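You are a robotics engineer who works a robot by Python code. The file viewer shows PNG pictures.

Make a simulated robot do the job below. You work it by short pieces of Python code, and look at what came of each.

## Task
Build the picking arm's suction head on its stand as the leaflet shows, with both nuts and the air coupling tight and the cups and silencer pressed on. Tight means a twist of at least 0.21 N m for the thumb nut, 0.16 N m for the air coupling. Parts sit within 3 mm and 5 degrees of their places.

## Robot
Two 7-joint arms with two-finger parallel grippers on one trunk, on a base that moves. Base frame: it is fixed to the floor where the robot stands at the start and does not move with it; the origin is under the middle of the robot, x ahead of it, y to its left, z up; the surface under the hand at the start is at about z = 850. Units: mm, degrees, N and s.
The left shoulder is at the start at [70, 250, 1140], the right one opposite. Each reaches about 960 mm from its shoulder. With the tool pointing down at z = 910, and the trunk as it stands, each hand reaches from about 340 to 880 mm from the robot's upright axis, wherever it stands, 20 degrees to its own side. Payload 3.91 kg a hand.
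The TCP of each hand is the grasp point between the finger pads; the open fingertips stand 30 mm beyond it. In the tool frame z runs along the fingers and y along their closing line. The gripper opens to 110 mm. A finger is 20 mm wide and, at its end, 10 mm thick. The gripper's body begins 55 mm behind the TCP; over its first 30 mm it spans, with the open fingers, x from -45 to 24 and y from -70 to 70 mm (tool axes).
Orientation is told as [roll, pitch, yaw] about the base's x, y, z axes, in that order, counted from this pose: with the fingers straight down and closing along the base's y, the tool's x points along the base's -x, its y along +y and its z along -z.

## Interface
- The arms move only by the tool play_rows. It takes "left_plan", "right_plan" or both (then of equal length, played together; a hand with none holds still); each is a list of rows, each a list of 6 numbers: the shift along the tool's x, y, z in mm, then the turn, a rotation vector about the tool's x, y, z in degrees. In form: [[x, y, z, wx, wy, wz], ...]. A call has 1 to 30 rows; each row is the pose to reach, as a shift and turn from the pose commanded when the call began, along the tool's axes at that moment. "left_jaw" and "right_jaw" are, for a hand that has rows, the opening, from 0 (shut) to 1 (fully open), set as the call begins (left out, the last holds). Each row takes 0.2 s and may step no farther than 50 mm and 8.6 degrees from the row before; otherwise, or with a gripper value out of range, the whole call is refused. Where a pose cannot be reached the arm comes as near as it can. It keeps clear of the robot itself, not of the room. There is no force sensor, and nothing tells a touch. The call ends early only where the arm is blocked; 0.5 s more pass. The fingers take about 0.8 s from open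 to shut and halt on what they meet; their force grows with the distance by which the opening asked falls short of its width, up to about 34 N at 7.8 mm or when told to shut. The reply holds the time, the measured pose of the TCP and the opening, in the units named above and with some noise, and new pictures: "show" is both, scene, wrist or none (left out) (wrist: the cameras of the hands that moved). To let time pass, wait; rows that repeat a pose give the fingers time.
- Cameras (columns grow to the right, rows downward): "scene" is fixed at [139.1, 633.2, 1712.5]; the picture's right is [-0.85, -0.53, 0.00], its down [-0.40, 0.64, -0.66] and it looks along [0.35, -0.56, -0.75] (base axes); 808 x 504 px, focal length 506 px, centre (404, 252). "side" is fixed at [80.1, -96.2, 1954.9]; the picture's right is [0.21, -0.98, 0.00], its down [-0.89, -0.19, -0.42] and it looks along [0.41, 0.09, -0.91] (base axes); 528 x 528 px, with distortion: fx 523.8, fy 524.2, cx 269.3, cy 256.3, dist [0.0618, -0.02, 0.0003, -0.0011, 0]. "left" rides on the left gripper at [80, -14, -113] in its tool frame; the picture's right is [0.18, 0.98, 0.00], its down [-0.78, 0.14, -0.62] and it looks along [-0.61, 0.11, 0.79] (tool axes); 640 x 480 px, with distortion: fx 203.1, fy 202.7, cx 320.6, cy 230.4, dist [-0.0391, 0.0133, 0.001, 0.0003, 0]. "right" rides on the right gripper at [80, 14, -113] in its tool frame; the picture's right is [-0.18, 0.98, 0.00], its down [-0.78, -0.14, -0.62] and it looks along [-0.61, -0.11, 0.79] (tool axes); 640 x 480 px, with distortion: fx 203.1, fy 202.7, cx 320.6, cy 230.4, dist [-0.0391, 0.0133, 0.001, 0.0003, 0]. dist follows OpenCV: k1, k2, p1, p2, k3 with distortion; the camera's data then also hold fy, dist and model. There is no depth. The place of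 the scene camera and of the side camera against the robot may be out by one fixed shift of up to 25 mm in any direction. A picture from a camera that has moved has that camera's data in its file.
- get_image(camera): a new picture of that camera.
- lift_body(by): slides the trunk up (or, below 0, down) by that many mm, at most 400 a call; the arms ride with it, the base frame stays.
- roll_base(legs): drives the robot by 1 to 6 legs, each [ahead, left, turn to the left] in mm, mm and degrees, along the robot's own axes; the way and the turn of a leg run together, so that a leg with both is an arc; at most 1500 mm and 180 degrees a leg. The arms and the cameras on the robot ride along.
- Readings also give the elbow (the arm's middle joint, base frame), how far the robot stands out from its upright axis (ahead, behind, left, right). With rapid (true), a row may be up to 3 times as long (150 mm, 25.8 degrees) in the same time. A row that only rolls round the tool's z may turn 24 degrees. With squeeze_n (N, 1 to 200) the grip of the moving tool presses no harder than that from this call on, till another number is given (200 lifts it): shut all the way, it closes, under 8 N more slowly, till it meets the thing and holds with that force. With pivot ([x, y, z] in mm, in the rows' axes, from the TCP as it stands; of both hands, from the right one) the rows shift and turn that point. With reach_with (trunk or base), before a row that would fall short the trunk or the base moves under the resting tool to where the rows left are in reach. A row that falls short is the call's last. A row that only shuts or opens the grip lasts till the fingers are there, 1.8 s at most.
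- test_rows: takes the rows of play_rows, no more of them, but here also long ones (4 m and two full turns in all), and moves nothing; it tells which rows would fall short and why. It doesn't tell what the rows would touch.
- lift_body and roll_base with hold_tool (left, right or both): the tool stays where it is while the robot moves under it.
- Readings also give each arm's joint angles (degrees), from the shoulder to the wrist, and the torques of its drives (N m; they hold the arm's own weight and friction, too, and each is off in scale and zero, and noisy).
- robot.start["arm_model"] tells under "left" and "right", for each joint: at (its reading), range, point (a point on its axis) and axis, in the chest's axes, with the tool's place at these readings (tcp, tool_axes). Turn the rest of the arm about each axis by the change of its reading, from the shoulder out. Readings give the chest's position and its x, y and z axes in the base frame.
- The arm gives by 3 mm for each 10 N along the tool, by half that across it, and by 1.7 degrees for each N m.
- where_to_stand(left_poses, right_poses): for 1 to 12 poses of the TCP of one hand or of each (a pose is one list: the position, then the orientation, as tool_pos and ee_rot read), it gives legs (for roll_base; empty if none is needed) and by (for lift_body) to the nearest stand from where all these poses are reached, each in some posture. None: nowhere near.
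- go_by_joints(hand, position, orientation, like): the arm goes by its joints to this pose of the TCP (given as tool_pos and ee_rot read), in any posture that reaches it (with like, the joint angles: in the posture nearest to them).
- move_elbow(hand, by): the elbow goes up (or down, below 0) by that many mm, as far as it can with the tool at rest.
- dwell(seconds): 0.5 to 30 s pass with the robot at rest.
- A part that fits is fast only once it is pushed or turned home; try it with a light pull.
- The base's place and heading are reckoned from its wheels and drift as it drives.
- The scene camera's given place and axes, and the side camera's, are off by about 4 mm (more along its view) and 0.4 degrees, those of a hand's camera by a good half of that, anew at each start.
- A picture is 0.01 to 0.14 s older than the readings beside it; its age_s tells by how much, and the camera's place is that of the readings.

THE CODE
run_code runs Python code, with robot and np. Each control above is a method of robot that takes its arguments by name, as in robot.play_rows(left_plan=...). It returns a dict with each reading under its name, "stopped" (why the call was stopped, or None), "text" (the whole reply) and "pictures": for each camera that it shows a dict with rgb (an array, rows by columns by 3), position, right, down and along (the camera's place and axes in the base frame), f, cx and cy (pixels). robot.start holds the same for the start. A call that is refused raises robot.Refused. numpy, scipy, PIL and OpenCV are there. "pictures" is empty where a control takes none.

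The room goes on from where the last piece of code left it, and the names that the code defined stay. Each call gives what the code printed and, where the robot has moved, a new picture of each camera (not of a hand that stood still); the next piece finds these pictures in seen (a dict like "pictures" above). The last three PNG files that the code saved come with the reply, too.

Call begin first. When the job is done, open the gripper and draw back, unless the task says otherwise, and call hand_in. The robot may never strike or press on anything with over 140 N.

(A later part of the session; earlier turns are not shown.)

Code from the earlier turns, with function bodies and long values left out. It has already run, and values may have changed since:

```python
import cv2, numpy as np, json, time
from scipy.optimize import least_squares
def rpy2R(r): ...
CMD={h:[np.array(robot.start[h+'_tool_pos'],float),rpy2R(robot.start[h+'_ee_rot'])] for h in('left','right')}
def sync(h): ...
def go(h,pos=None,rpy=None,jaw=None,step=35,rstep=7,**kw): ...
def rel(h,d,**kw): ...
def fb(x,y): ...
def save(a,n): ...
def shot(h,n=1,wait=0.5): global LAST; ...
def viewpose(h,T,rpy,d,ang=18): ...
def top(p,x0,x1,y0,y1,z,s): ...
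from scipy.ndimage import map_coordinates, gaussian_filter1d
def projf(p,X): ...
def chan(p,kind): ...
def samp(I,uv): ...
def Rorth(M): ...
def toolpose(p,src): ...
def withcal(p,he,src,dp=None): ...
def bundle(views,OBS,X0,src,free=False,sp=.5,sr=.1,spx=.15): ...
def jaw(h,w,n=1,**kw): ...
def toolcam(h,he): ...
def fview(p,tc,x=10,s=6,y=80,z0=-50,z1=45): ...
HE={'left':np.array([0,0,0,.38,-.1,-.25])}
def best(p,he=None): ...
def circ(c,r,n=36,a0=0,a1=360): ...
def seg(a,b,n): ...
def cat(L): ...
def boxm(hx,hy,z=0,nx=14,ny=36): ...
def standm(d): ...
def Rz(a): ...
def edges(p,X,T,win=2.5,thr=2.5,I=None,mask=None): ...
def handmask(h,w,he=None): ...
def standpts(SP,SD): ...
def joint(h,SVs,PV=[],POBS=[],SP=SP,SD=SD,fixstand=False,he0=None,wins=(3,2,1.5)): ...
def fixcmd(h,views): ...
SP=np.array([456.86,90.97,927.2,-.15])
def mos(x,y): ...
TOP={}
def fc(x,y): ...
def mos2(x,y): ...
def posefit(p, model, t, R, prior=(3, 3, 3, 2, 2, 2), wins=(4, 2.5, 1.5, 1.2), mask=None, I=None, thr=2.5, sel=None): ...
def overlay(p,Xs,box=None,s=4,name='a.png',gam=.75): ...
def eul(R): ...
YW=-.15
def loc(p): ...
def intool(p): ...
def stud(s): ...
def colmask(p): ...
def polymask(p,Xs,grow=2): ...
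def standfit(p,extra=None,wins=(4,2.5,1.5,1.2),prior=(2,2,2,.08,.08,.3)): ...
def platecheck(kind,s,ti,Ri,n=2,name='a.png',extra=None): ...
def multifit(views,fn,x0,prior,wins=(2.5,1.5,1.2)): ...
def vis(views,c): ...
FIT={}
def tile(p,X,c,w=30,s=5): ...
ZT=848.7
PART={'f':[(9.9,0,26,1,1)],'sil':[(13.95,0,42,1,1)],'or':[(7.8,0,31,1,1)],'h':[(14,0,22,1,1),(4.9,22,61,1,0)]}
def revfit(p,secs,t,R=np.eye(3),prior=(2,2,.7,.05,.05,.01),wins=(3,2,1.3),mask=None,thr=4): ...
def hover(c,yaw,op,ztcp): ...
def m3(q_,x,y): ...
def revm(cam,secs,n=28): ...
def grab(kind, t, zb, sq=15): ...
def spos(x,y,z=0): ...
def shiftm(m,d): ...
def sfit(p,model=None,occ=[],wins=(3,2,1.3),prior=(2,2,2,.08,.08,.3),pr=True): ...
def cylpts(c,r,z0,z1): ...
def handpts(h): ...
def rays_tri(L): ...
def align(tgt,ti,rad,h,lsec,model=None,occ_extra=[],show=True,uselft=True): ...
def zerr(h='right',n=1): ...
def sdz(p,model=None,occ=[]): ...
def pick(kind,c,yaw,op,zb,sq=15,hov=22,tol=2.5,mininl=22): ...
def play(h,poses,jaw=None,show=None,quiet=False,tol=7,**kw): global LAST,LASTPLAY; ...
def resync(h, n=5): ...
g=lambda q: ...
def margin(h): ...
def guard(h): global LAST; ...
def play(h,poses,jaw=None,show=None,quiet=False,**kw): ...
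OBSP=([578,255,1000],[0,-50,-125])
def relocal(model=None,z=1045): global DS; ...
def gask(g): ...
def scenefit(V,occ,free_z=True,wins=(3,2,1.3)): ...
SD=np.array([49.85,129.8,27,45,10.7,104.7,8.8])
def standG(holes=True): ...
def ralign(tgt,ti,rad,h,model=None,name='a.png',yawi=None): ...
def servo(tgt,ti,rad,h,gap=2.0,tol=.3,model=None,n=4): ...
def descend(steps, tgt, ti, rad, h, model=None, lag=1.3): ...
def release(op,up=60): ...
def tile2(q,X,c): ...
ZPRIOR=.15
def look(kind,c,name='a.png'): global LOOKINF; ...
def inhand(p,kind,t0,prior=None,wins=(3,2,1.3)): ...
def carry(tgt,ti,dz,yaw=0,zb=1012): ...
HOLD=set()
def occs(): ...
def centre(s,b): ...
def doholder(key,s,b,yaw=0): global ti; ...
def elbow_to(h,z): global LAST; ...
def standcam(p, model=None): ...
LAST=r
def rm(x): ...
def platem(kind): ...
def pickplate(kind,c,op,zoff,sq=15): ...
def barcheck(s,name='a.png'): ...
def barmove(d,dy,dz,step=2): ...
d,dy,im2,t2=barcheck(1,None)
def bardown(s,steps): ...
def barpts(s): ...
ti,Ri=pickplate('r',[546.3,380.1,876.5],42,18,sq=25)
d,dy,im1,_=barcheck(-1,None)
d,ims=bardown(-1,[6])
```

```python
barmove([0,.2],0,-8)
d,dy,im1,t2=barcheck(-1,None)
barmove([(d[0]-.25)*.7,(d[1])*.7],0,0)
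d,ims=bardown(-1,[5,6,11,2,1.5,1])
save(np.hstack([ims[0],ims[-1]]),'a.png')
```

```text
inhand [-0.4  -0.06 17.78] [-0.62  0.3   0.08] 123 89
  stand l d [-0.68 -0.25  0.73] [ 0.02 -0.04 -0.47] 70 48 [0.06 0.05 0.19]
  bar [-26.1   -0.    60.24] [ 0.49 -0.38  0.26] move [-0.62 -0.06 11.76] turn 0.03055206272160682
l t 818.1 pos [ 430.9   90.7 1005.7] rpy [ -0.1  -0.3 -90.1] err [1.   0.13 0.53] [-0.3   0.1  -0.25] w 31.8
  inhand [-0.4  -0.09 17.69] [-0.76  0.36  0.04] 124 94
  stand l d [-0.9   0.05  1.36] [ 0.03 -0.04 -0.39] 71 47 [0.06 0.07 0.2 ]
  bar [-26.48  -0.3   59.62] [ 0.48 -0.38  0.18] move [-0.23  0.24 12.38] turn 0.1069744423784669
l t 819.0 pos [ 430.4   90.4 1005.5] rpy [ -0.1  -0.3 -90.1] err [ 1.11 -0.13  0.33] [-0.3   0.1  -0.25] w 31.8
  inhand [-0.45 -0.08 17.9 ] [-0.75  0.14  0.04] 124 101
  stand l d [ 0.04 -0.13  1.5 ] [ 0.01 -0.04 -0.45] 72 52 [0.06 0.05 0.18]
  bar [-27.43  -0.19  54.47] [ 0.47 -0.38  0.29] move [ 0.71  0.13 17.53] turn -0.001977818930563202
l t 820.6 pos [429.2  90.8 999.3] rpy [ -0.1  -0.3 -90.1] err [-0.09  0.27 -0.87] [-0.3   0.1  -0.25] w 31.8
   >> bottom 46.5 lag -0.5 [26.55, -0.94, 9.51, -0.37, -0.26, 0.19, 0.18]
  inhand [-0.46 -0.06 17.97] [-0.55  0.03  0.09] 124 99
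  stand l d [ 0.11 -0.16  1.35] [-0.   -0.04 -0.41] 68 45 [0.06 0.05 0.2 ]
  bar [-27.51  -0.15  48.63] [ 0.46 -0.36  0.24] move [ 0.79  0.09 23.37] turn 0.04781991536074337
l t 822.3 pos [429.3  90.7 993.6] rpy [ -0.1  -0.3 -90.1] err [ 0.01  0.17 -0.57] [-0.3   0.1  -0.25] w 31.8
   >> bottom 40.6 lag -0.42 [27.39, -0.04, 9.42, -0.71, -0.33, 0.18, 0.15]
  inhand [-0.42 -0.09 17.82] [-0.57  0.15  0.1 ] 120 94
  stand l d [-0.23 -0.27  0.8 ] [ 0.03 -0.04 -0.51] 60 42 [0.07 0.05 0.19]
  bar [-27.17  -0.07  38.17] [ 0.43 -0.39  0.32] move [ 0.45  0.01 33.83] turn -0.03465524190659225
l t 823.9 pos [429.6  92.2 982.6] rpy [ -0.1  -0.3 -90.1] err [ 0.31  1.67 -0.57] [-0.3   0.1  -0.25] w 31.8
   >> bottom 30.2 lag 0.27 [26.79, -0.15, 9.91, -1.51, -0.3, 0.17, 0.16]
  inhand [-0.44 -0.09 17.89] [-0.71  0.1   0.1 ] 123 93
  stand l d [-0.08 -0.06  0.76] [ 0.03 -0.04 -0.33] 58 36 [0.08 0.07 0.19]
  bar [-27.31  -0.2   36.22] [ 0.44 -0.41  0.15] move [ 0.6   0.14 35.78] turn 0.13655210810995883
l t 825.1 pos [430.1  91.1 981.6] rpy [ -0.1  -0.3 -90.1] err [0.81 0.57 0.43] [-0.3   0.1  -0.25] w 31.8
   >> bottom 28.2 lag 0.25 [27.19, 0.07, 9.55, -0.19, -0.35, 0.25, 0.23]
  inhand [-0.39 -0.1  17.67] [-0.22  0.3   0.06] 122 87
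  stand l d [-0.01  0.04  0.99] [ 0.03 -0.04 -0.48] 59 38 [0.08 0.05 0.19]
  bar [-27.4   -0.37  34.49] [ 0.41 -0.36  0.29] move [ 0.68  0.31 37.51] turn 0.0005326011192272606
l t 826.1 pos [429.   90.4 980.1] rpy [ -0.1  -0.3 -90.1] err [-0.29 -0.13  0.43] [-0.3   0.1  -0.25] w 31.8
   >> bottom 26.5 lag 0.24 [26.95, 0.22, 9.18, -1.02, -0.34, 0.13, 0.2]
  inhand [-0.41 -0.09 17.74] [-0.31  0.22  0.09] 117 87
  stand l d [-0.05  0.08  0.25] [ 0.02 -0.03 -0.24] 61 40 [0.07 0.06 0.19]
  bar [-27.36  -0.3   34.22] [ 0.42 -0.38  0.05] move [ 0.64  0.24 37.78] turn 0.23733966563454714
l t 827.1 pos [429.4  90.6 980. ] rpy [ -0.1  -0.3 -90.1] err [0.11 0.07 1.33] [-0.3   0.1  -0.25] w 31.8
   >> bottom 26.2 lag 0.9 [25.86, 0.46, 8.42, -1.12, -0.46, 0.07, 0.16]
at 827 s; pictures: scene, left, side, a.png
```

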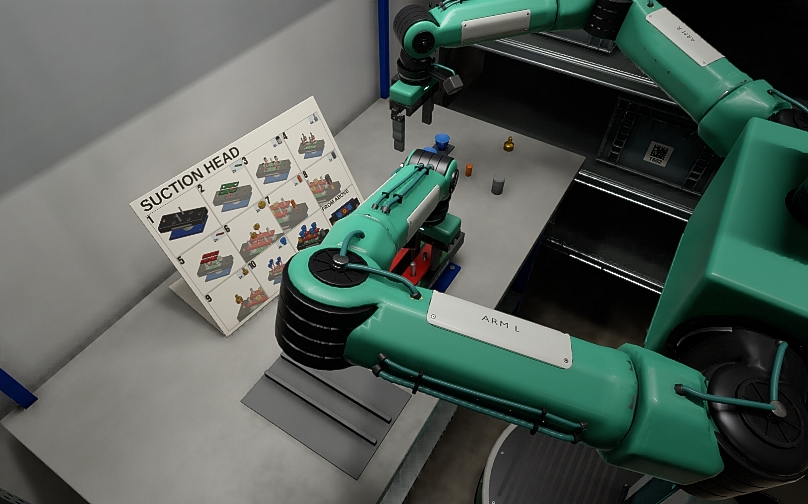

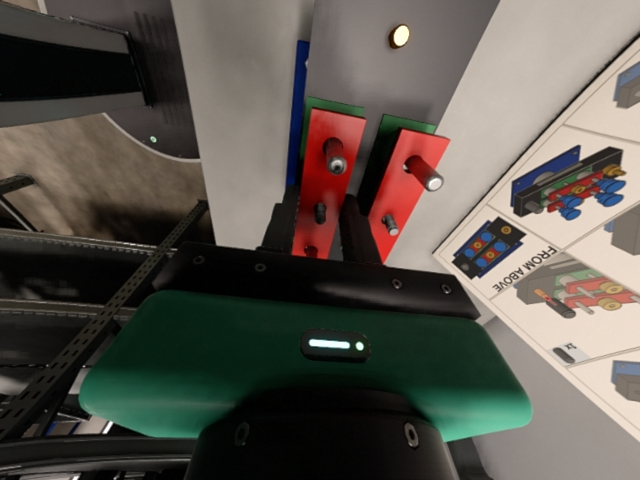

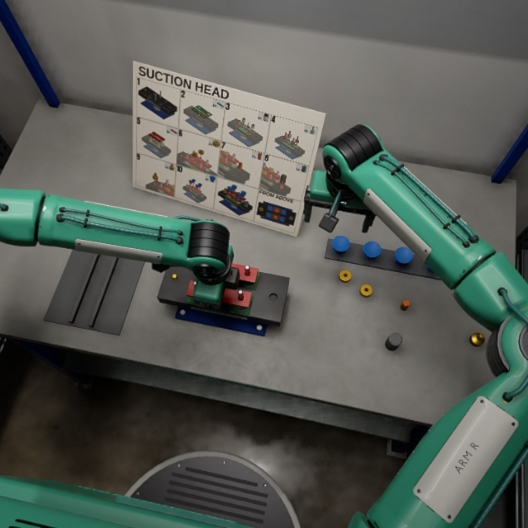

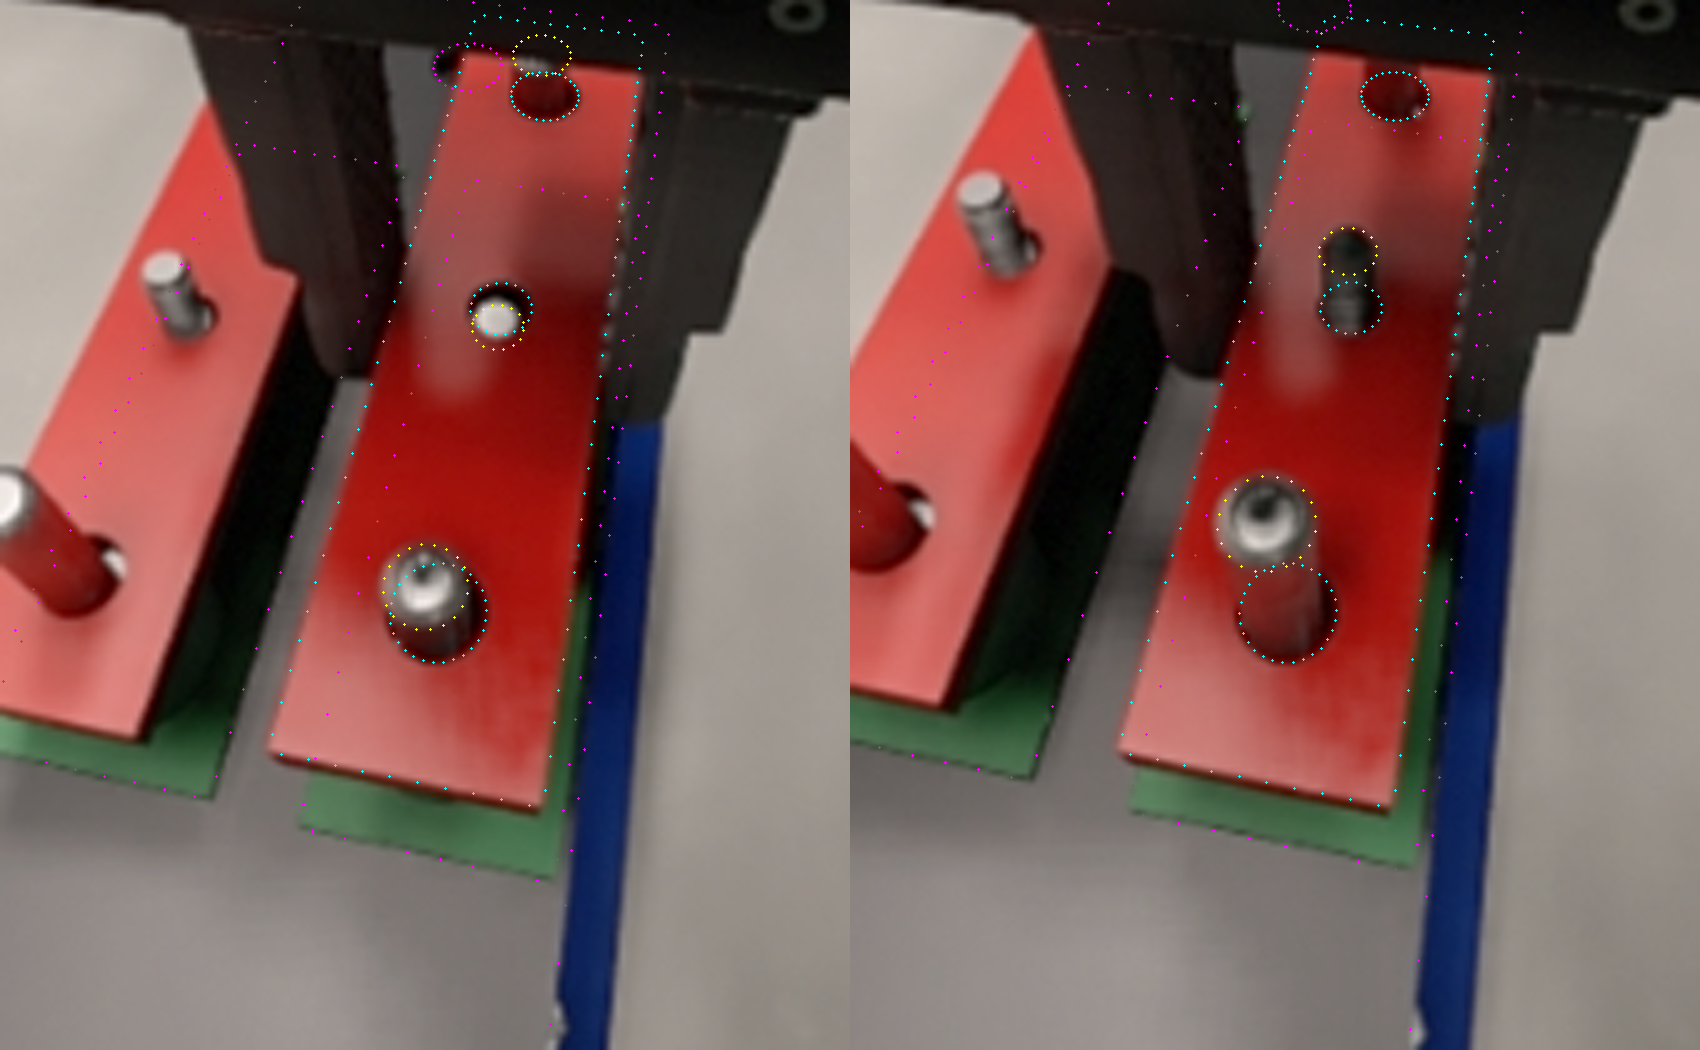

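```python
rel('left',[0,0,.7],quiet=True);jaw('left',39,quiet=True);robot.dwell(seconds=.5)
rel('left',[0,0,30],step=8,quiet=True);go('left',[*CMD['left'][0][:2],1060],step=20,quiet=True)
go('left',[560,270,1075],[0,0,-90],jaw=110,step=25)
go('left',[585,262,1060],[0,-45,-120],step=20,rstep=5)
go('left',*OBSP,step=15,rstep=4)
go('right',[520,-90,1070],[0,0,0])
r=robot.roll_base(legs=[[0,125,0]],hold_tool='both');LAST=r;print(r['stopped'],r['robot x, y, heading'],margin('left'),margin('right'))
assert not r['stopped']
EXTRA=[barpts(1),barpts(-1)]
BO={1:(26.8,-.6),-1:(-27.3,-.3)}
def standR():
    hx,hy,px,py,r,ny,rn=SD
    L=boxm(hx,hy)+[circ([0,-ny,0],rn,24)]
    for s in(-1,1): L+=[shiftm(m,[*BO[s],34]) for m in boxm(15.95,63.85,0,8,20)]
    return cat(L)
def occs(): return [cylpts(spos(27*s,45*b),5,34,64) for s,b in HOLD]
def hidden(q,X):
    # block points hidden behind bars or holders
    m=polymask(q,EXTRA+[cylpts(spos(27*s,45*b),15,0,26) for s,b in HOLD],1);uv=np.clip(projf(q,X).round().astype(int),0,[639,479]);return m[uv[:,1],uv[:,0]]
def sfit(p,model=None,occ=[],wins=(3,2,1.3),prior=(2,2,2,.08,.08,.3),pr=True,usebest=False):
    q=best(p) if usebest else loc(p);m=handmask(p['hand'],p['w'])
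    if len(occ): m|=polymask(q,occ)
    model=model or standR();sel=~(hidden(q,model[0]@Rz(SP[3]).T+SP[:3])&(model[0][:,2]<10))
    t,R,inf=posefit(q,model,SP[:3],Rz(SP[3]),prior=prior,mask=m,wins=wins,thr=4,sel=sel)
    if pr: print('  stand',p['hand'][0],'d',t-SP[:3],eul(R),inf['n'],inf['inl'],inf['sd'][:3])
    return q,t,R,inf
sync('right');V=[]
for pos,rpy in [([490,40,1060],[0,0,0]),([480,70,1055],[0,0,40]),([520,90,1050],[0,10,0]),([460,60,1055],[0,0,-40]),([470,110,1055],[0,0,80]),([485,90,1045],[0,0,0])]:
    go('right',pos,rpy,quiet=True);V.append(shot('right',2))
fixcmd('right',V)
def barsfit(V):
    nv=len(V);x0=np.concatenate([SP,[*BO[-1],34,0,*BO[1],34,0],np.zeros(6*nv)]);pr=np.concatenate([[3,3,2,.5],[1,1,1,.7]*2,[.4,.4,.4,.07,.07,.07]*nv]);x=x0.copy()
    hx,hy,px,py,r,ny,rn=SD
    def W(x):
        L=[cat(boxm(hx,hy)+[circ([0,-ny,0],rn,24)])]
        for o in(4,8):
            Xm,Tm=cat(boxm(15.95,63.85,0,8,20));Q=Rz(x[o+3]);L.append((Xm@Q.T+x[o:o+3],Tm@Q.T))
        Xs,Ts=cat(L);return Xs@Rz(x[3]).T+x[:3],Ts@Rz(x[3]).T
    for p in V: best(p)
    cam=lambda i,x:withcal(V[i],HE[V[i]['hand']],'best',x[12+6*i:18+6*i])
    for win in(4,2,1.3):
        Xs,Ts=W(x);E=[]
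        for i,p in enumerate(V):
            e,n,ok=edges(cam(i,x),Xs,Ts,win,4,mask=handmask(p['hand'],p['w'])|polymask(cam(i,x),occs()));E.append((e,n,ok&~(hidden(cam(i,x),Xs)&(Xs[:,2]<SP[2]+10))))
        def f(x):
            Xs,_=W(x);r=np.concatenate([((projf(cam(i,x),Xs[ok])-e[ok])*n[ok]).sum(1) for i,(e,n,ok) in enumerate(E)])/.3
            return np.concatenate([np.sign(r)*np.sqrt(np.log1p(r*r)),(x-x0)/pr])
        x=least_squares(f,x,max_nfev=12).x
    print('SP',x[:4],'near',x[4:8],'far',x[8:12]);print(x[12:].reshape(-1,6));return x,W(x)[0],[cam(i,x) for i in range(nv)]
x,Xs,cams=barsfit(V)
overlay(cams[-1],[Xs],s=4,name='a.png')
save(np.hstack([top(cams[i],400,515,10,175,x[2]+49,5) for i in(2,4)]),'b.png')
```

```text
l t 833.6 pos [ 561.   269.2 1075.7] rpy [ -0.1  -0.2 -90.2] err [ 1.  -0.8  0.7] [-0.2  0.1 -0.2] w 109.9
     elbow [295.5, 531.5, 1308.4] margin 145 [107.1, 35.1, -108.2, 86.5, 104.5, -82.7, -41.9]
l t 837.4 pos [ 586.4  263.6 1058.5] rpy [   0.2  -45.2 -120.2] err [ 1.4  1.6 -1.5] [-0.24 -0.02 -0.06] w 109.9
     elbow [311.8, 535.2, 1205.9] margin 157 [88.9, 35.2, -90.5, 62.5, 134.8, -90.6, -93.2]
l t 838.9 pos [580.  255.5 999.5] rpy [   0.2  -50.  -125.3] err [ 2.   0.5 -0.5] [-0.07 -0.11 -0.15] w 109.9
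     elbow [320.0, 515.0, 1171.9] margin 175 [82.5, 32.4, -90.0, 57.7, 135.8, -92.5, -101.5]
r t 840.2 pos [ 518.8  -89.4 1069.4] rpy [ 0.   0.  -0.1] err [-1.2  0.6 -0.6] [ 0.   0.  -0.1] w 99.6
     elbow [301.3, -392.8, 1294.9] margin 98 [103.9, 34.6, -102.8, 94.6, 100.7, -84.2, 58.1]
None [-99.8, 193.4, -0.1] 115.60000000000002 146.39999999999998
right rot [ 0.03  0.1  -0.03] shift at hand [-0.58  1.06 -0.36] sd [0.28 0.62 0.49]
SP [456.46  89.69 925.84  -0.31] near [-27.52   0.23  33.49  -0.01] far [26.87 -0.77 33.55  0.06]
[[ 0.2  -0.09 -0.44  0.01 -0.09  0.02]
 [ 0.12 -0.6   0.05  0.04 -0.01 -0.02]
 [ 0.83  0.4  -0.02 -0.06  0.02 -0.02]
 [-0.71  0.54 -0.01 -0.07  0.03  0.03]
 [-0.2  -0.36  0.19  0.12  0.03 -0.02]
 [-0.24  0.12  0.26 -0.03 -0.    0.01]]
at 862 s; pictures: scene, right, left, side, a.png, b.png
```

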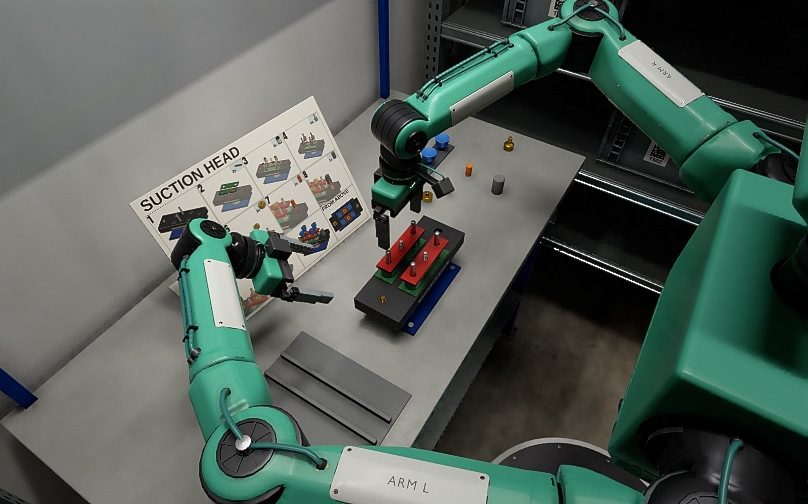

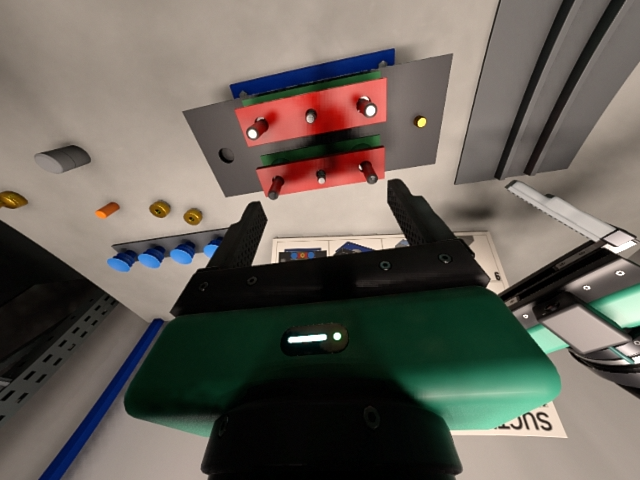

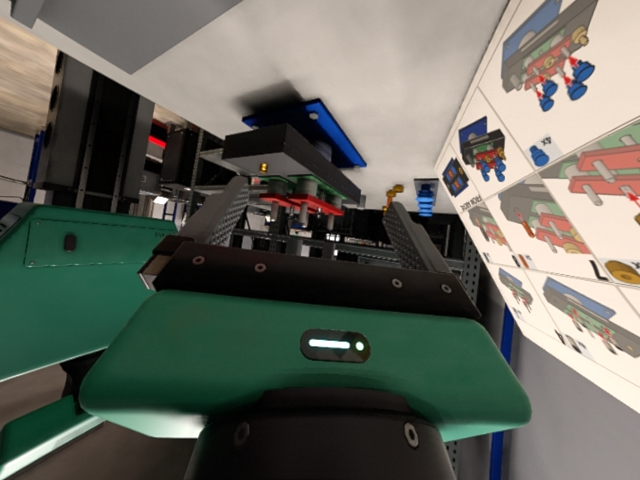

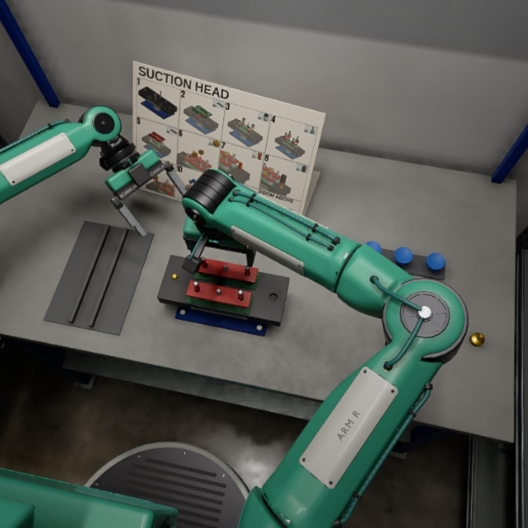

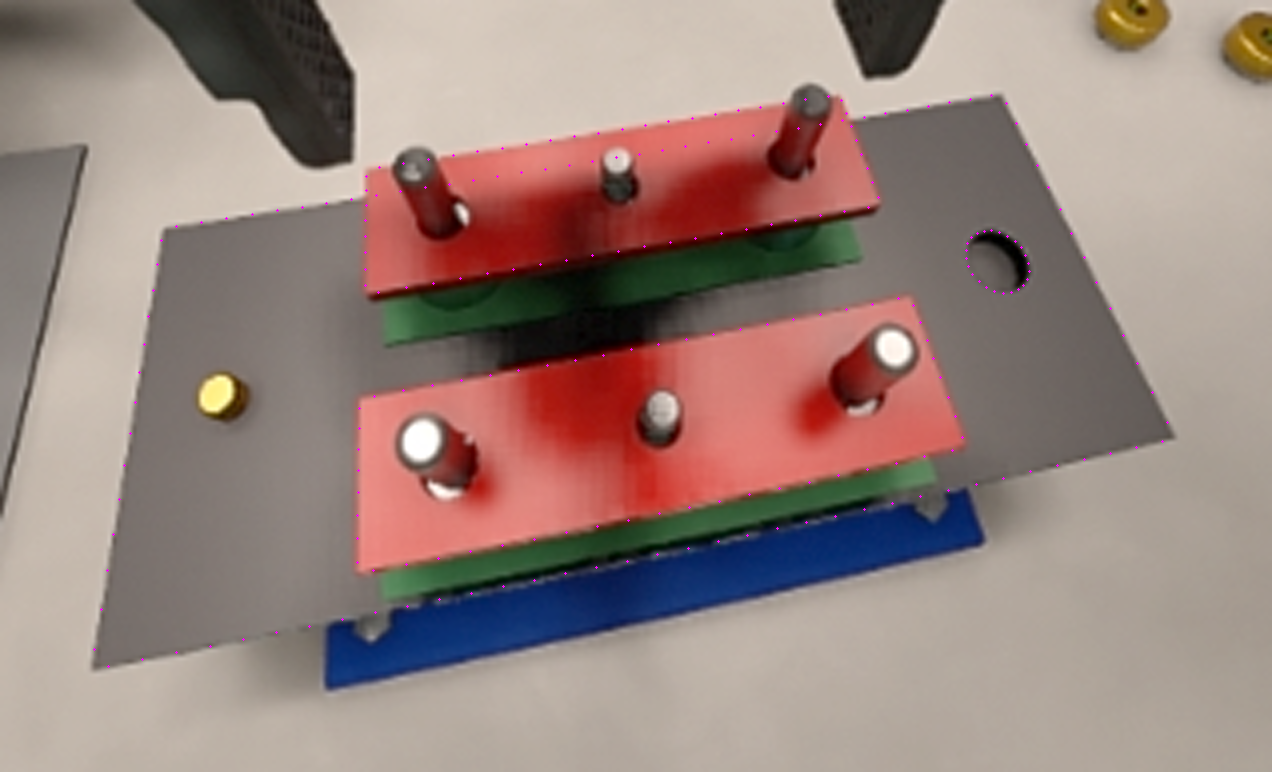

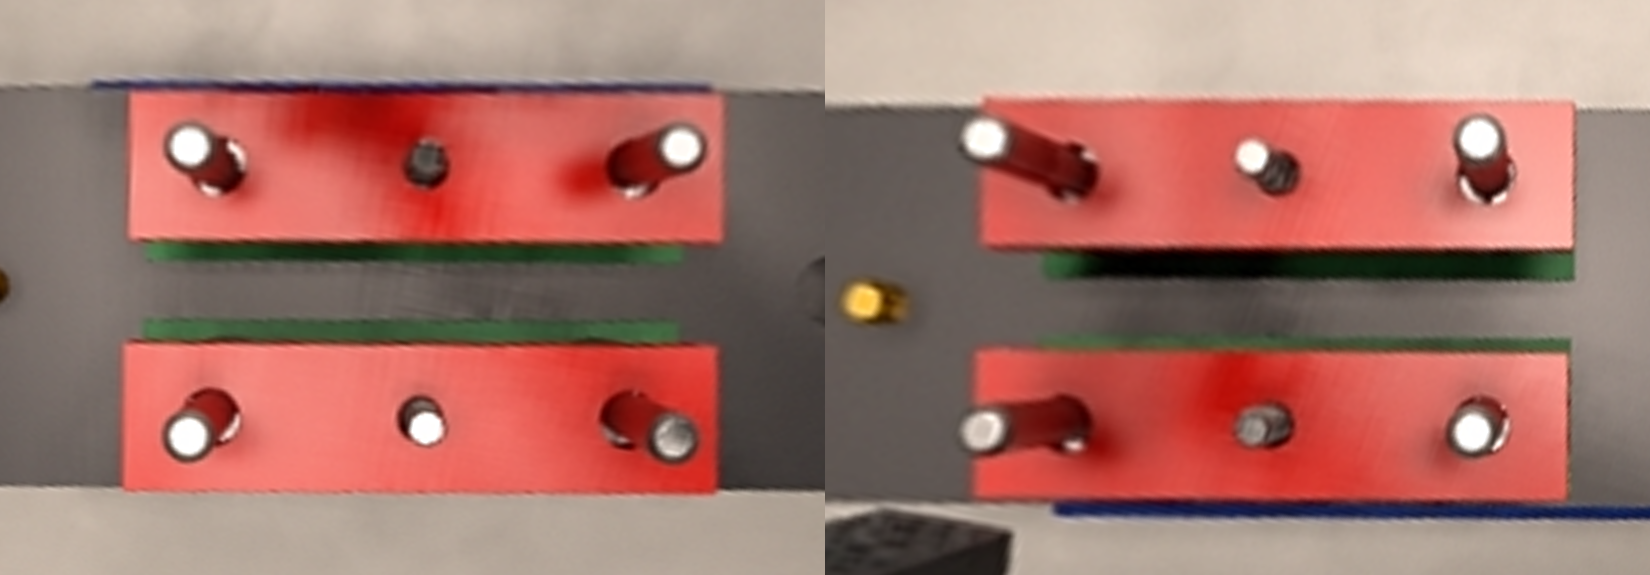

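```python
new=x[:4].copy();Rr=Rz(-.03)
mv=lambda xy:(Rr@(np.array([xy[0],xy[1],0])-[SP[0],SP[1],0]))[:2]+new[:2]
for k in FIT: FIT[k][:2]=mv(FIT[k])
for k in TOP: TOP[k][:2]=mv(TOP[k])
SP[:]=[new[0],new[1],926.0,-.28];BO={-1:tuple(x[4:6]),1:tuple(x[8:10])};EXTRA=[barpts(1),barpts(-1)]
def standR():
    hx,hy,px,py,r,ny,rn=SD
    L=boxm(hx,hy)+[circ([0,-ny,0],rn,24)]
    for s in(-1,1): L+=[shiftm(m,[*BO[s],33.6]) for m in boxm(15.95,63.85,0,8,20)]
    return cat(L)
c=(FIT['n1'][:2]+FIT['n2'][:2])/2;V=[]
go('right',[c[0],c[1],1045],[0,0,0],quiet=True)
for dpos,rpy in [([0,0,915],[0,0,0]),([70,0,945],[0,0,0]),([-40,0,925],[0,-40,0]),([0,0,925],[0,0,60]),([0,0,925],[0,0,-60])]:
    go('right',[c[0]+dpos[0],c[1]+dpos[1],dpos[2]],rpy,jaw=110,quiet=True);V.append(shot('right',3))
VB=[best(p) for p in V];rows=[]
for k in('n1','n2'):
    xx,mod=multifit(VB,lambda x:[(x[2],x[3],x[4],3,1)],[*FIT[k][:2],13.2,850.5,864.3],[1,1,.5,2,2],wins=(2.5,2,1.3));print(k,xx,FIT[k]);FIT[k]=xx
    rows.append(np.hstack([tile(q,[mod(q,xx)[0]],[xx[0],xx[1],857],w=25,s=7) for q in VB]))
save(np.vstack(rows),'a.png')
print([p['free'][0]-p['cmd'][0] for p in V])
```

```text
n1 [ 561.52 -158.52   13.2   853.44  866.98] [ 563.5  -158.05   13.53  847.47  864.68]
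n2 [ 536.43 -208.66   13.23  853.54  866.08] [ 538.01 -208.38   13.1   847.53  864.42]
[array([0.75, 0.55, 0.14]), array([-0.26,  0.93,  0.83]), array([0.08, 0.05, 0.8 ]), array([-0.53, -0.91,  0.48]), array([ 0.  , -0.72,  0.79])]
at 882 s; pictures: scene, right, side, a.png
```

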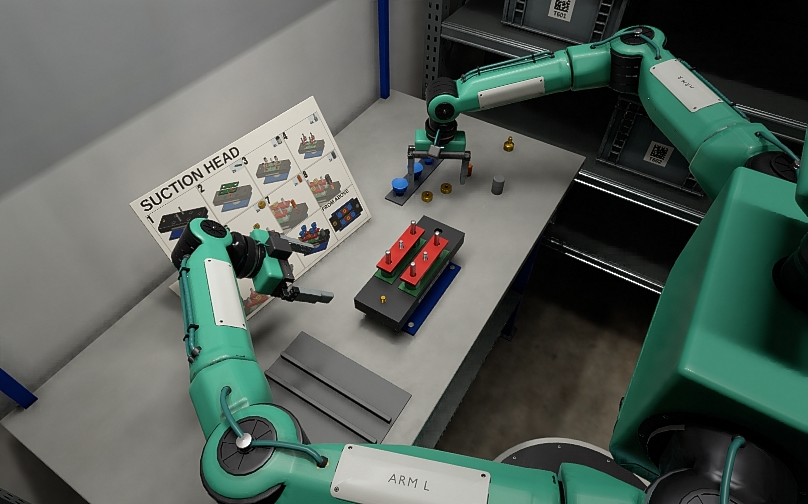

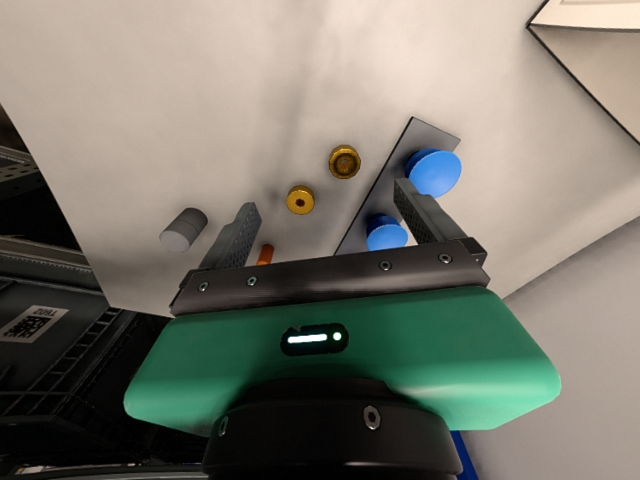

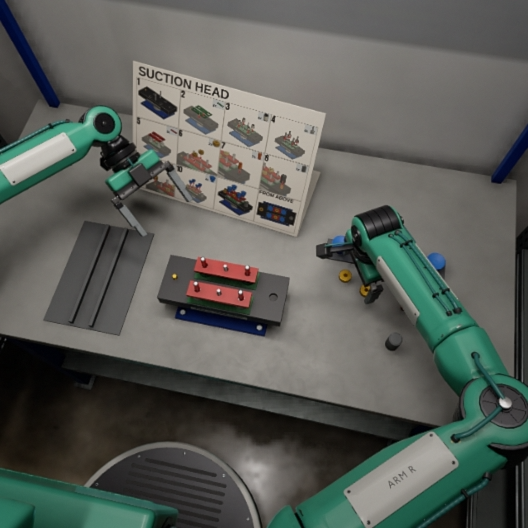

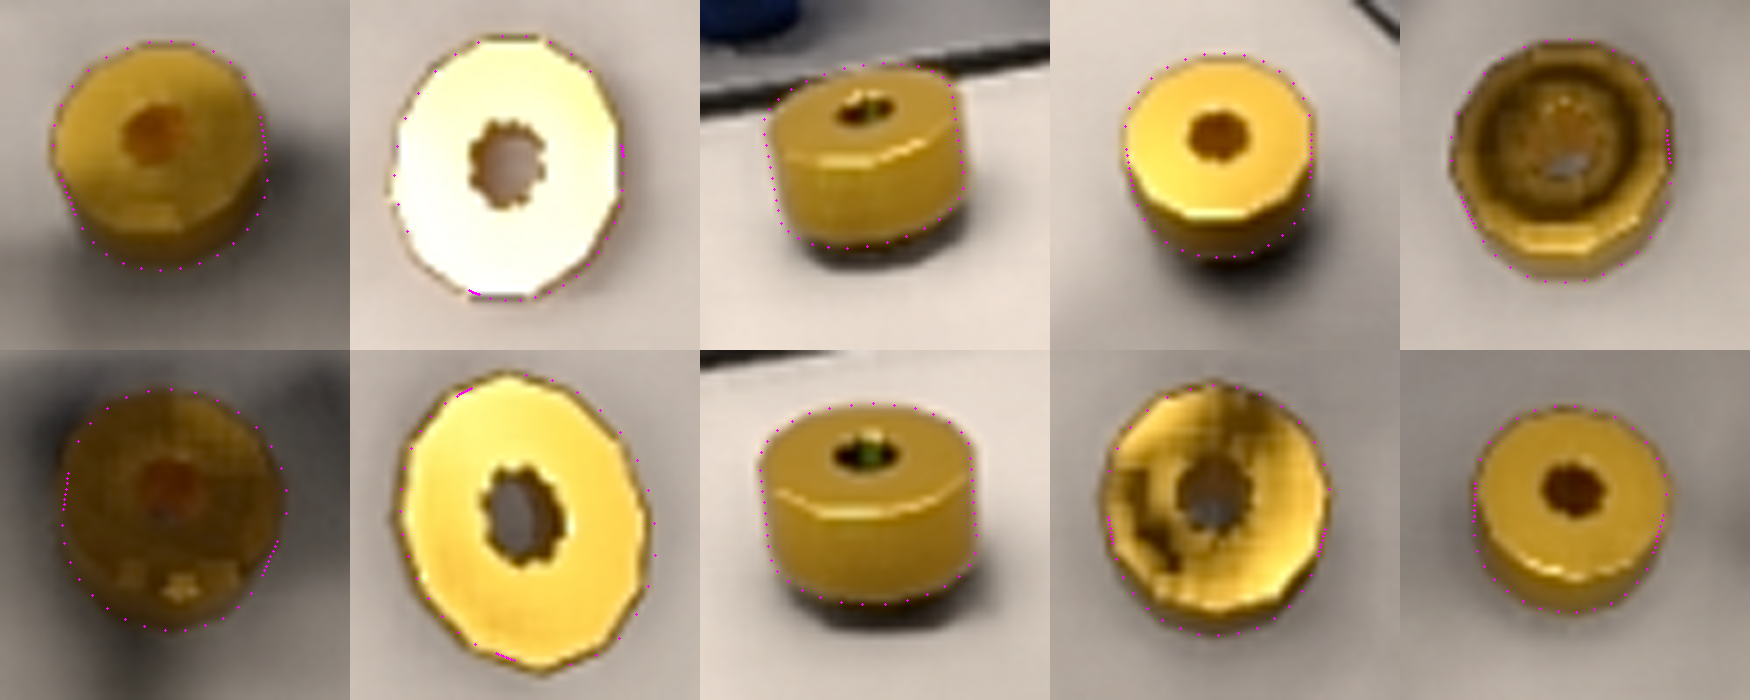

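```python
def phase(q,c,r,kind='y',N=12):
    th=np.radians(np.arange(0,360,2.));D=np.stack([np.cos(th),np.sin(th),0*th],-1);rs=r+np.arange(-2,2,.05)
    v=samp(chan(q,kind),projf(q,np.array(c)+D[:,None]*rs[None,:,None]));g=-gaussian_filter1d(v,6,axis=1,order=1,mode='nearest');rr=rs[g.argmax(1)]
    A=np.stack([np.ones_like(th)]+[f(k*th) for k in(1,2,3) for f in(np.cos,np.sin)],1);res=rr-A@np.linalg.lstsq(A,rr,rcond=None)[0]
    out={k:(res*np.exp(1j*k*th)).mean()*2 for k in(8,10,12,16)}
    print({k:round(abs(z),3) for k,z in out.items()},'mean r',rr.mean())
    return (np.degrees(np.angle(out[N]))/N+180/N)%(360/N)   # direction of a flat's normal
ims=[]
for k in('n1','n2'):
    c=[*FIT[k][:2],866.3]
    for i in(1,3,4):
        print(k,i,'flat normal',phase(VB[i],c,13.1))
    im=np.hstack([top(VB[i],c[0]-18,c[0]+18,c[1]-18,c[1]+18,866.3,10) for i in range(5)]).copy()
    for i in range(5): cv2.drawMarker(im,(180+360*i,180),(0,0,255),cv2.MARKER_CROSS,300,1)
    ims.append(im)
save(np.vstack(ims),'a.png')
```

```text
{8: np.float64(0.45), 10: np.float64(0.018), 12: np.float64(0.434), 16: np.float64(0.216)} mean r 13.661111111111117
n1 1 flat normal 17.301078627910837
{8: np.float64(0.114), 10: np.float64(0.08), 12: np.float64(0.139), 16: np.float64(0.023)} mean r 13.243888888888886
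n1 3 flat normal 19.46401034973689
{8: np.float64(0.043), 10: np.float64(0.018), 12: np.float64(0.105), 16: np.float64(0.023)} mean r 13.233611111111113
n1 4 flat normal 20.398060723205077
{8: np.float64(0.018), 10: np.float64(0.012), 12: np.float64(0.064), 16: np.float64(0.069)} mean r 13.157777777777778
n2 1 flat normal 5.310333085250344
{8: np.float64(0.012), 10: np.float64(0.034), 12: np.float64(0.142), 16: np.float64(0.008)} mean r 13.188611111111115
n2 3 flat normal 4.52543049220427
{8: np.float64(0.032), 10: np.float64(0.041), 12: np.float64(0.076), 16: np.float64(0.01)} mean r 13.253055555555557
n2 4 flat normal 3.3025454062173285
at 882 s; pictures: a.png
```

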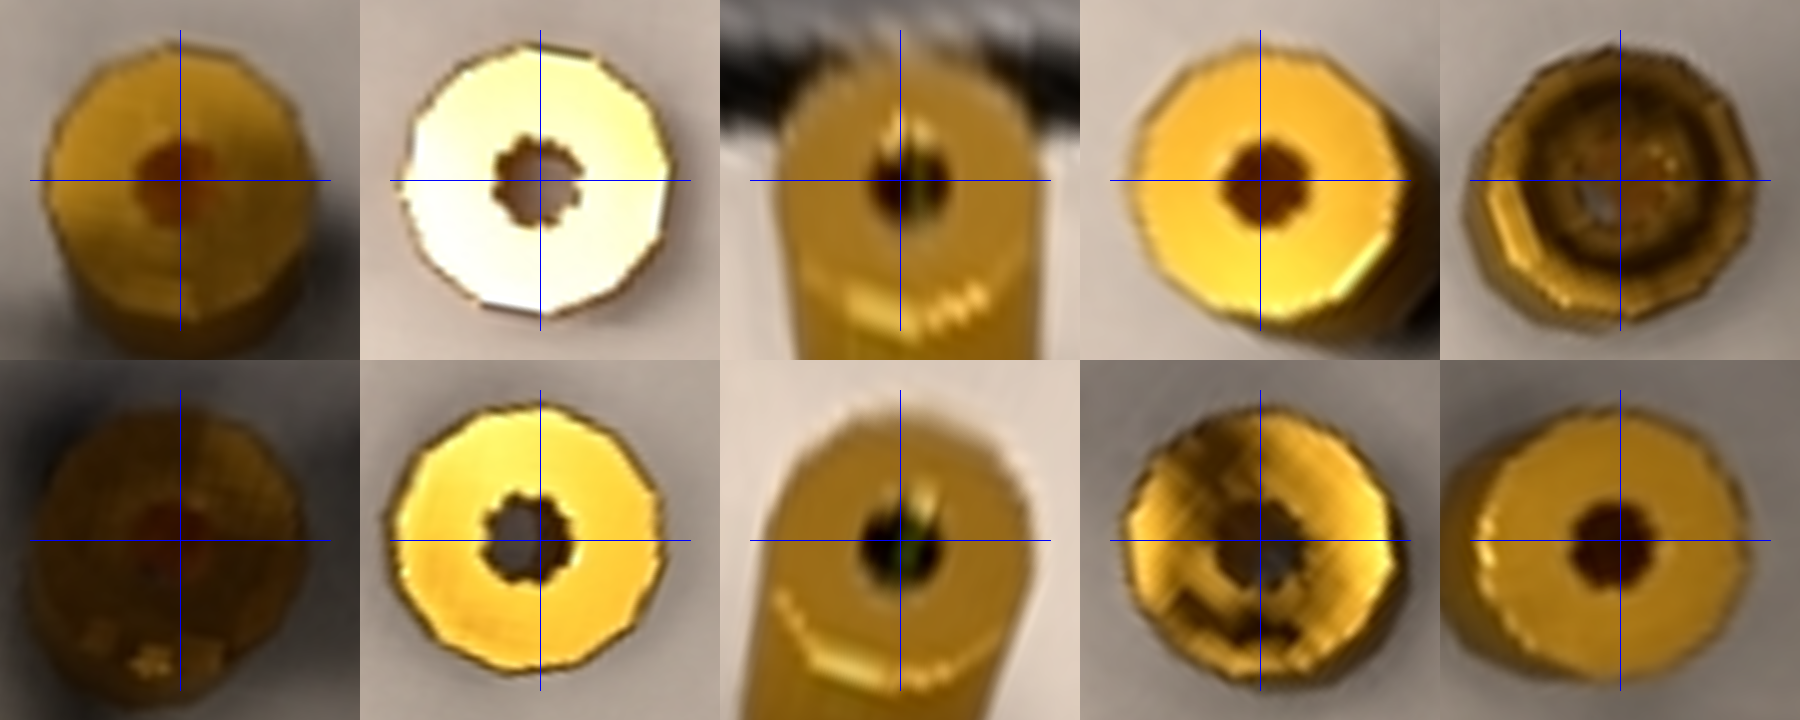

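```python
PART['n']=[(13.2,0,12.9,3,1),(4.3,13,13,1,0)];ZB={'n':853.3}
def look(kind,c,name='a.png'):
    global LOOKINF
    z=ZB.get(kind,ZT+.2)
    p=shot('right',2);q=loc(p);dz=-.5*(p['free'][0]-p['cmd'][0])[2]
    t,R,inf=revfit(q,PART[kind],[c[0],c[1],z+dz],mask=handmask('right',p['w']),prior=(2,2,ZPRIOR,.05,.05,.01));LOOKINF=inf
    print('look',t,'d',t-[c[0],c[1],z],inf['n'],inf['inl'],inf['sd'][:3],'free-cmd',p['free'][0]-p['cmd'][0])
    return t,tile(q,[inf['X']],t+[0,0,15],w=50,s=5)
def pick(kind,c,yaw,op,zb,sq=15,hov=22,tol=2.5,mininl=22,ztravel=None):
    if ztravel: 
        go('right',[*CMD['right'][0][:2],max(ztravel,CMD['right'][0][2])],None,quiet=True);go('right',[c[0],c[1],CMD['right'][0][2]],[0,0,yaw],jaw=op,quiet=True);go('right',[c[0],c[1],ZB.get(kind,ZT)+zb+hov],quiet=True,step=25)
    else: hover(c,yaw,op,ZB.get(kind,ZT)+zb+hov)
    t,im=look(kind,c);save(im,'c.png')
    assert np.linalg.norm(t[:2]-c[:2])<tol and LOOKINF['inl']>=mininl,'part not where expected'
    p0=grab(kind,t,zb,sq)
    ti,Ri,im1=inhand(p0,kind,[0,0,zb])
    rel('right',[0,0,40],step=12,quiet=True)
    p1=shot('right',2);ti2,Ri,im2=inhand(p1,kind,ti)
    save(np.hstack([im,im1,im2]),'c.png')
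    return (ti+ti2)/2
ti=pick('n',FIT['n1'][:2],-10.5,42,32,sq=20,hov=18,ztravel=950)
assert 24<LAST['right_width']<28
go('right',[*CMD['right'][0][:2],1045],quiet=True)
go('right',[520,150,1045],[0,0,55])
pl=shot('left',4);ql=loc(pl);tp,Rp=CMD['right'];b=tp+Rp@ti
save(np.hstack([tile(ql,[],b,w=30,s=12),tile(ql,[circ(b,13.2,24)[0],circ(b+[0,0,12.9],13.2,24)[0]],b,w=30,s=12)]),'a.png')
```

```text
look [ 561.2  -158.52  853.26] d [-0.32 -0.   -0.04] 71 56 [0.08 0.05 0.14] free-cmd [0.71 0.79 0.29]
r t 890.7 pos [ 561.9 -159.   886.3] rpy [ -0.3   0.  -10.3] err [ 0.7  -0.48  1.04] [-0.3   0.05  0.2 ] w 26.3
inhand [ 0.98  0.04 31.94] [ 0.11 -0.64 -0.  ] 62 41 [0.12 0.07 0.14] w 26.3
inhand [ 0.95  0.03 31.98] [0.01 0.21 0.  ] 71 48 [0.11 0.06 0.14] w 26.3
r t 899.7 pos [ 519.9  149.3 1046.1] rpy [ 0.  -0.1 54.9] err [-0.1 -0.7  1.1] [ 0.08 -0.06 -0.1 ] w 26.3
     elbow [348.7, -180.5, 1265.0] margin 317 [97.3, 20.7, -97.3, 88.1, 96.7, -85.4, 11.6]
at 900 s; pictures: scene, right, side, c.png, a.png
```

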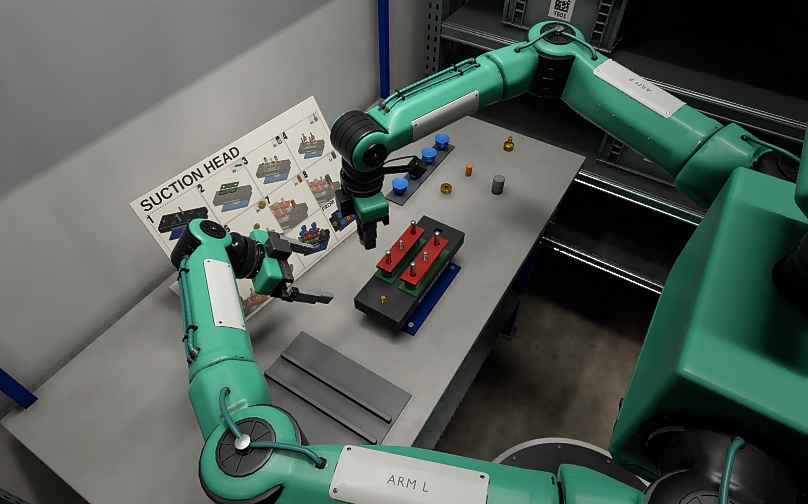

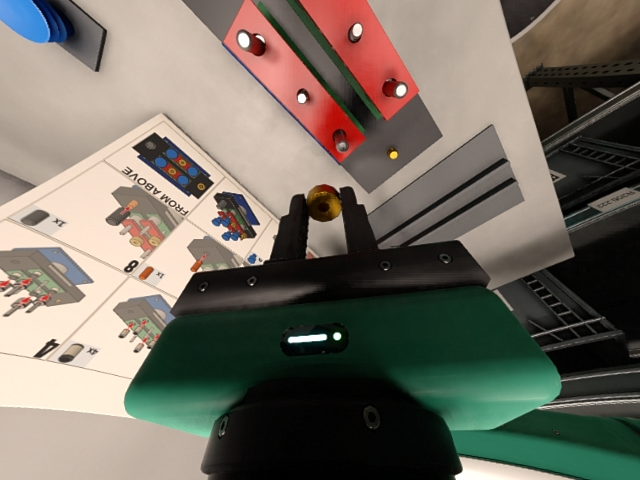

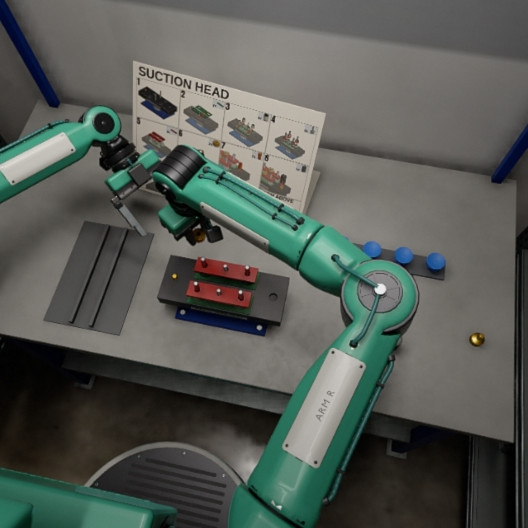

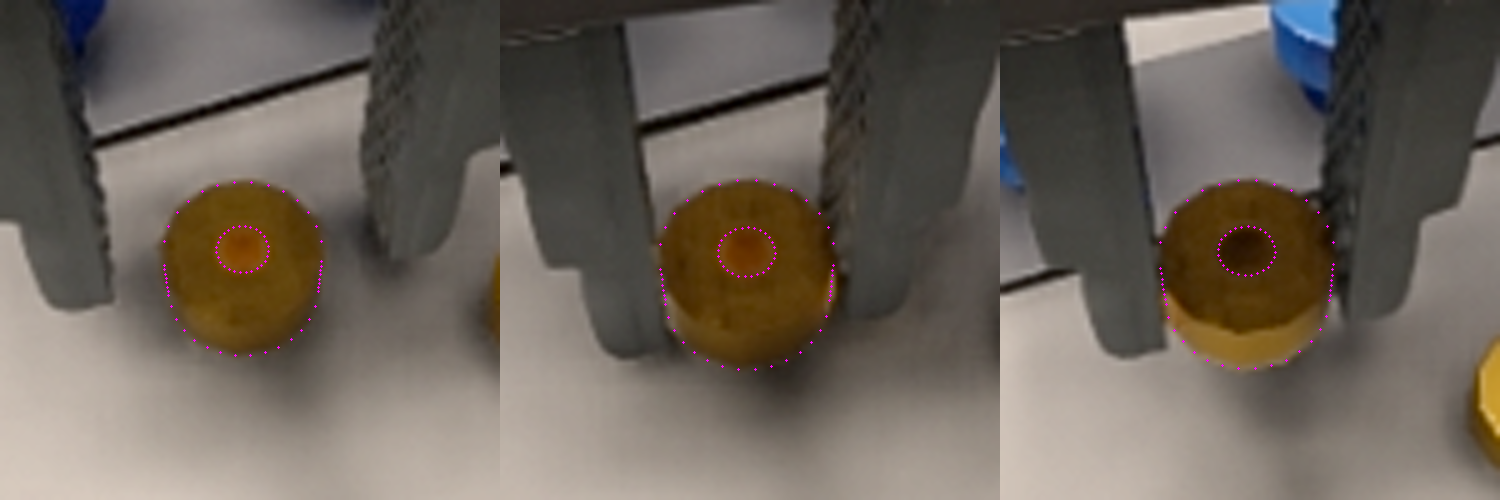

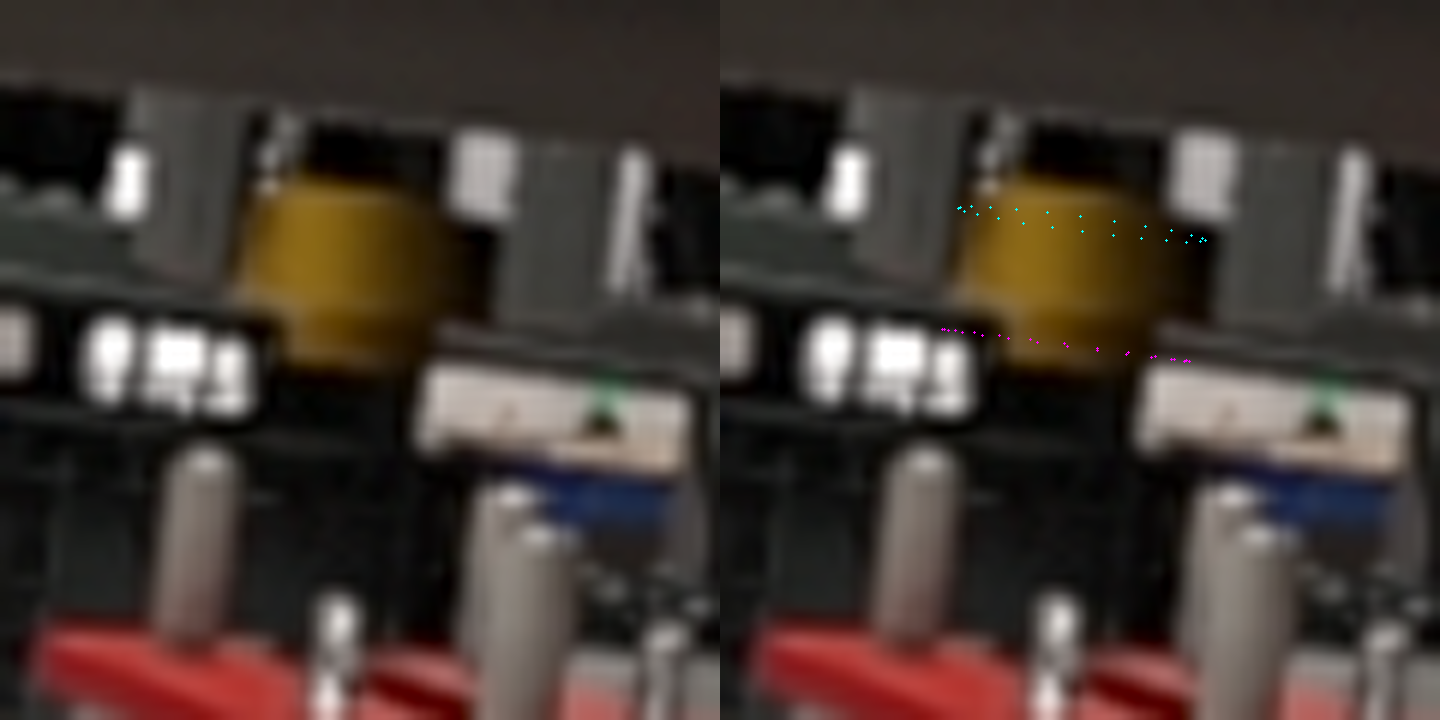

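```python
resync('left')
YAW=55.
def spin(yaw1,axis=None,off=np.zeros(3),dz=0,rstep=8.4,**kw):
    # turn about a vertical axis through the tool point off (xy); dz spread over the turn
    global YAW
    p0,Ra=CMD['right'];o=np.array([off[0],off[1],0.]);a=p0+Ra@o if axis is None else np.array([axis[0],axis[1],p0[2]])
    n=max(1,int(np.ceil(abs(yaw1-YAW)/rstep)));poses=[]
    for i in range(1,n+1):
        R=rpy2R([0,0,YAW+(yaw1-YAW)*i/n]);poses.append((a-R@o+[0,0,dz*i/n],R))
    r=play('right',poses,quiet=True,**kw);YAW=yaw1;return r
STUD={1:np.array([26.95,0.,49.]),-1:np.array([-26.8,-.2,49.])}
tb=ti+[0,0,4.7]
go('right',[*spos(*STUD[1])[:2],1050],quiet=True)
spin(200);print(LAST['right_joint angles'],LAST['right_elbow'],[l for l in LASTPLAY['text'].split('\n') if 'allow' in l])
carry(spos(*STUD[1]),tb,7,yaw=200,zb=1005)
d,im=servo(STUD[1],tb,13.3,18,gap=2.5,tol=.25)
def side(c,w=40,s=7.5,X=[]):
    pl=shot('left',3);ql=loc(pl);return tile(ql,X,c,w=w,s=s)
save(np.hstack([im,side(spos(*STUD[1]),30,10)]),'a.png');print(LAST['right_joint angles'],LAST['right_joint torques'])
```

```text
left rot [-0.01 -0.02 -0.02] shift at hand [-1.81 -1.17  0.99] sd [0.28 0.38 0.34]
[94.9, 31.0, -93.0, 99.5, 93.7, -88.7, -132.0] [320.8, -250.0, 1249.3] ["right joints allow a turn about the tool's z of: [320.0, -40.0]"]
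  stand r d [-1.01  0.7   0.33] [-0.05 -0.04 -0.19] 159 148 [0.04 0.04 0.06]
  move [-1.04  0.75 -6.65]
  stand r d [-1.04  0.23  0.21] [-0.02 -0.04 -0.23] 160 147 [0.04 0.04 0.06]
  move [-0.19 -0.43 -2.63]
  stand r d [-1.21 -0.07  0.06] [-0.01 -0.05 -0.22] 160 148 [0.04 0.04 0.06]
  move [-0.2  -0.38 -2.64]
  stand r d [-0.89  0.64  0.08] [-0.04 -0.05 -0.27] 161 150 [0.04 0.04 0.06]
  move [ 0.3   0.69 -2.48]
  stand r d [-0.62  1.2   0.1 ] [-0.04 -0.04 -0.27] 161 149 [0.04 0.04 0.06]
  move [ 0.32  0.67 -2.49]
[92.4, 31.1, -95.2, 99.9, 91.1, -85.6, -131.4] [24.53, -1.63, 10.36, -0.23, 0.38, -0.08, 0.03]
at 920 s; pictures: scene, right, side, a.png
```

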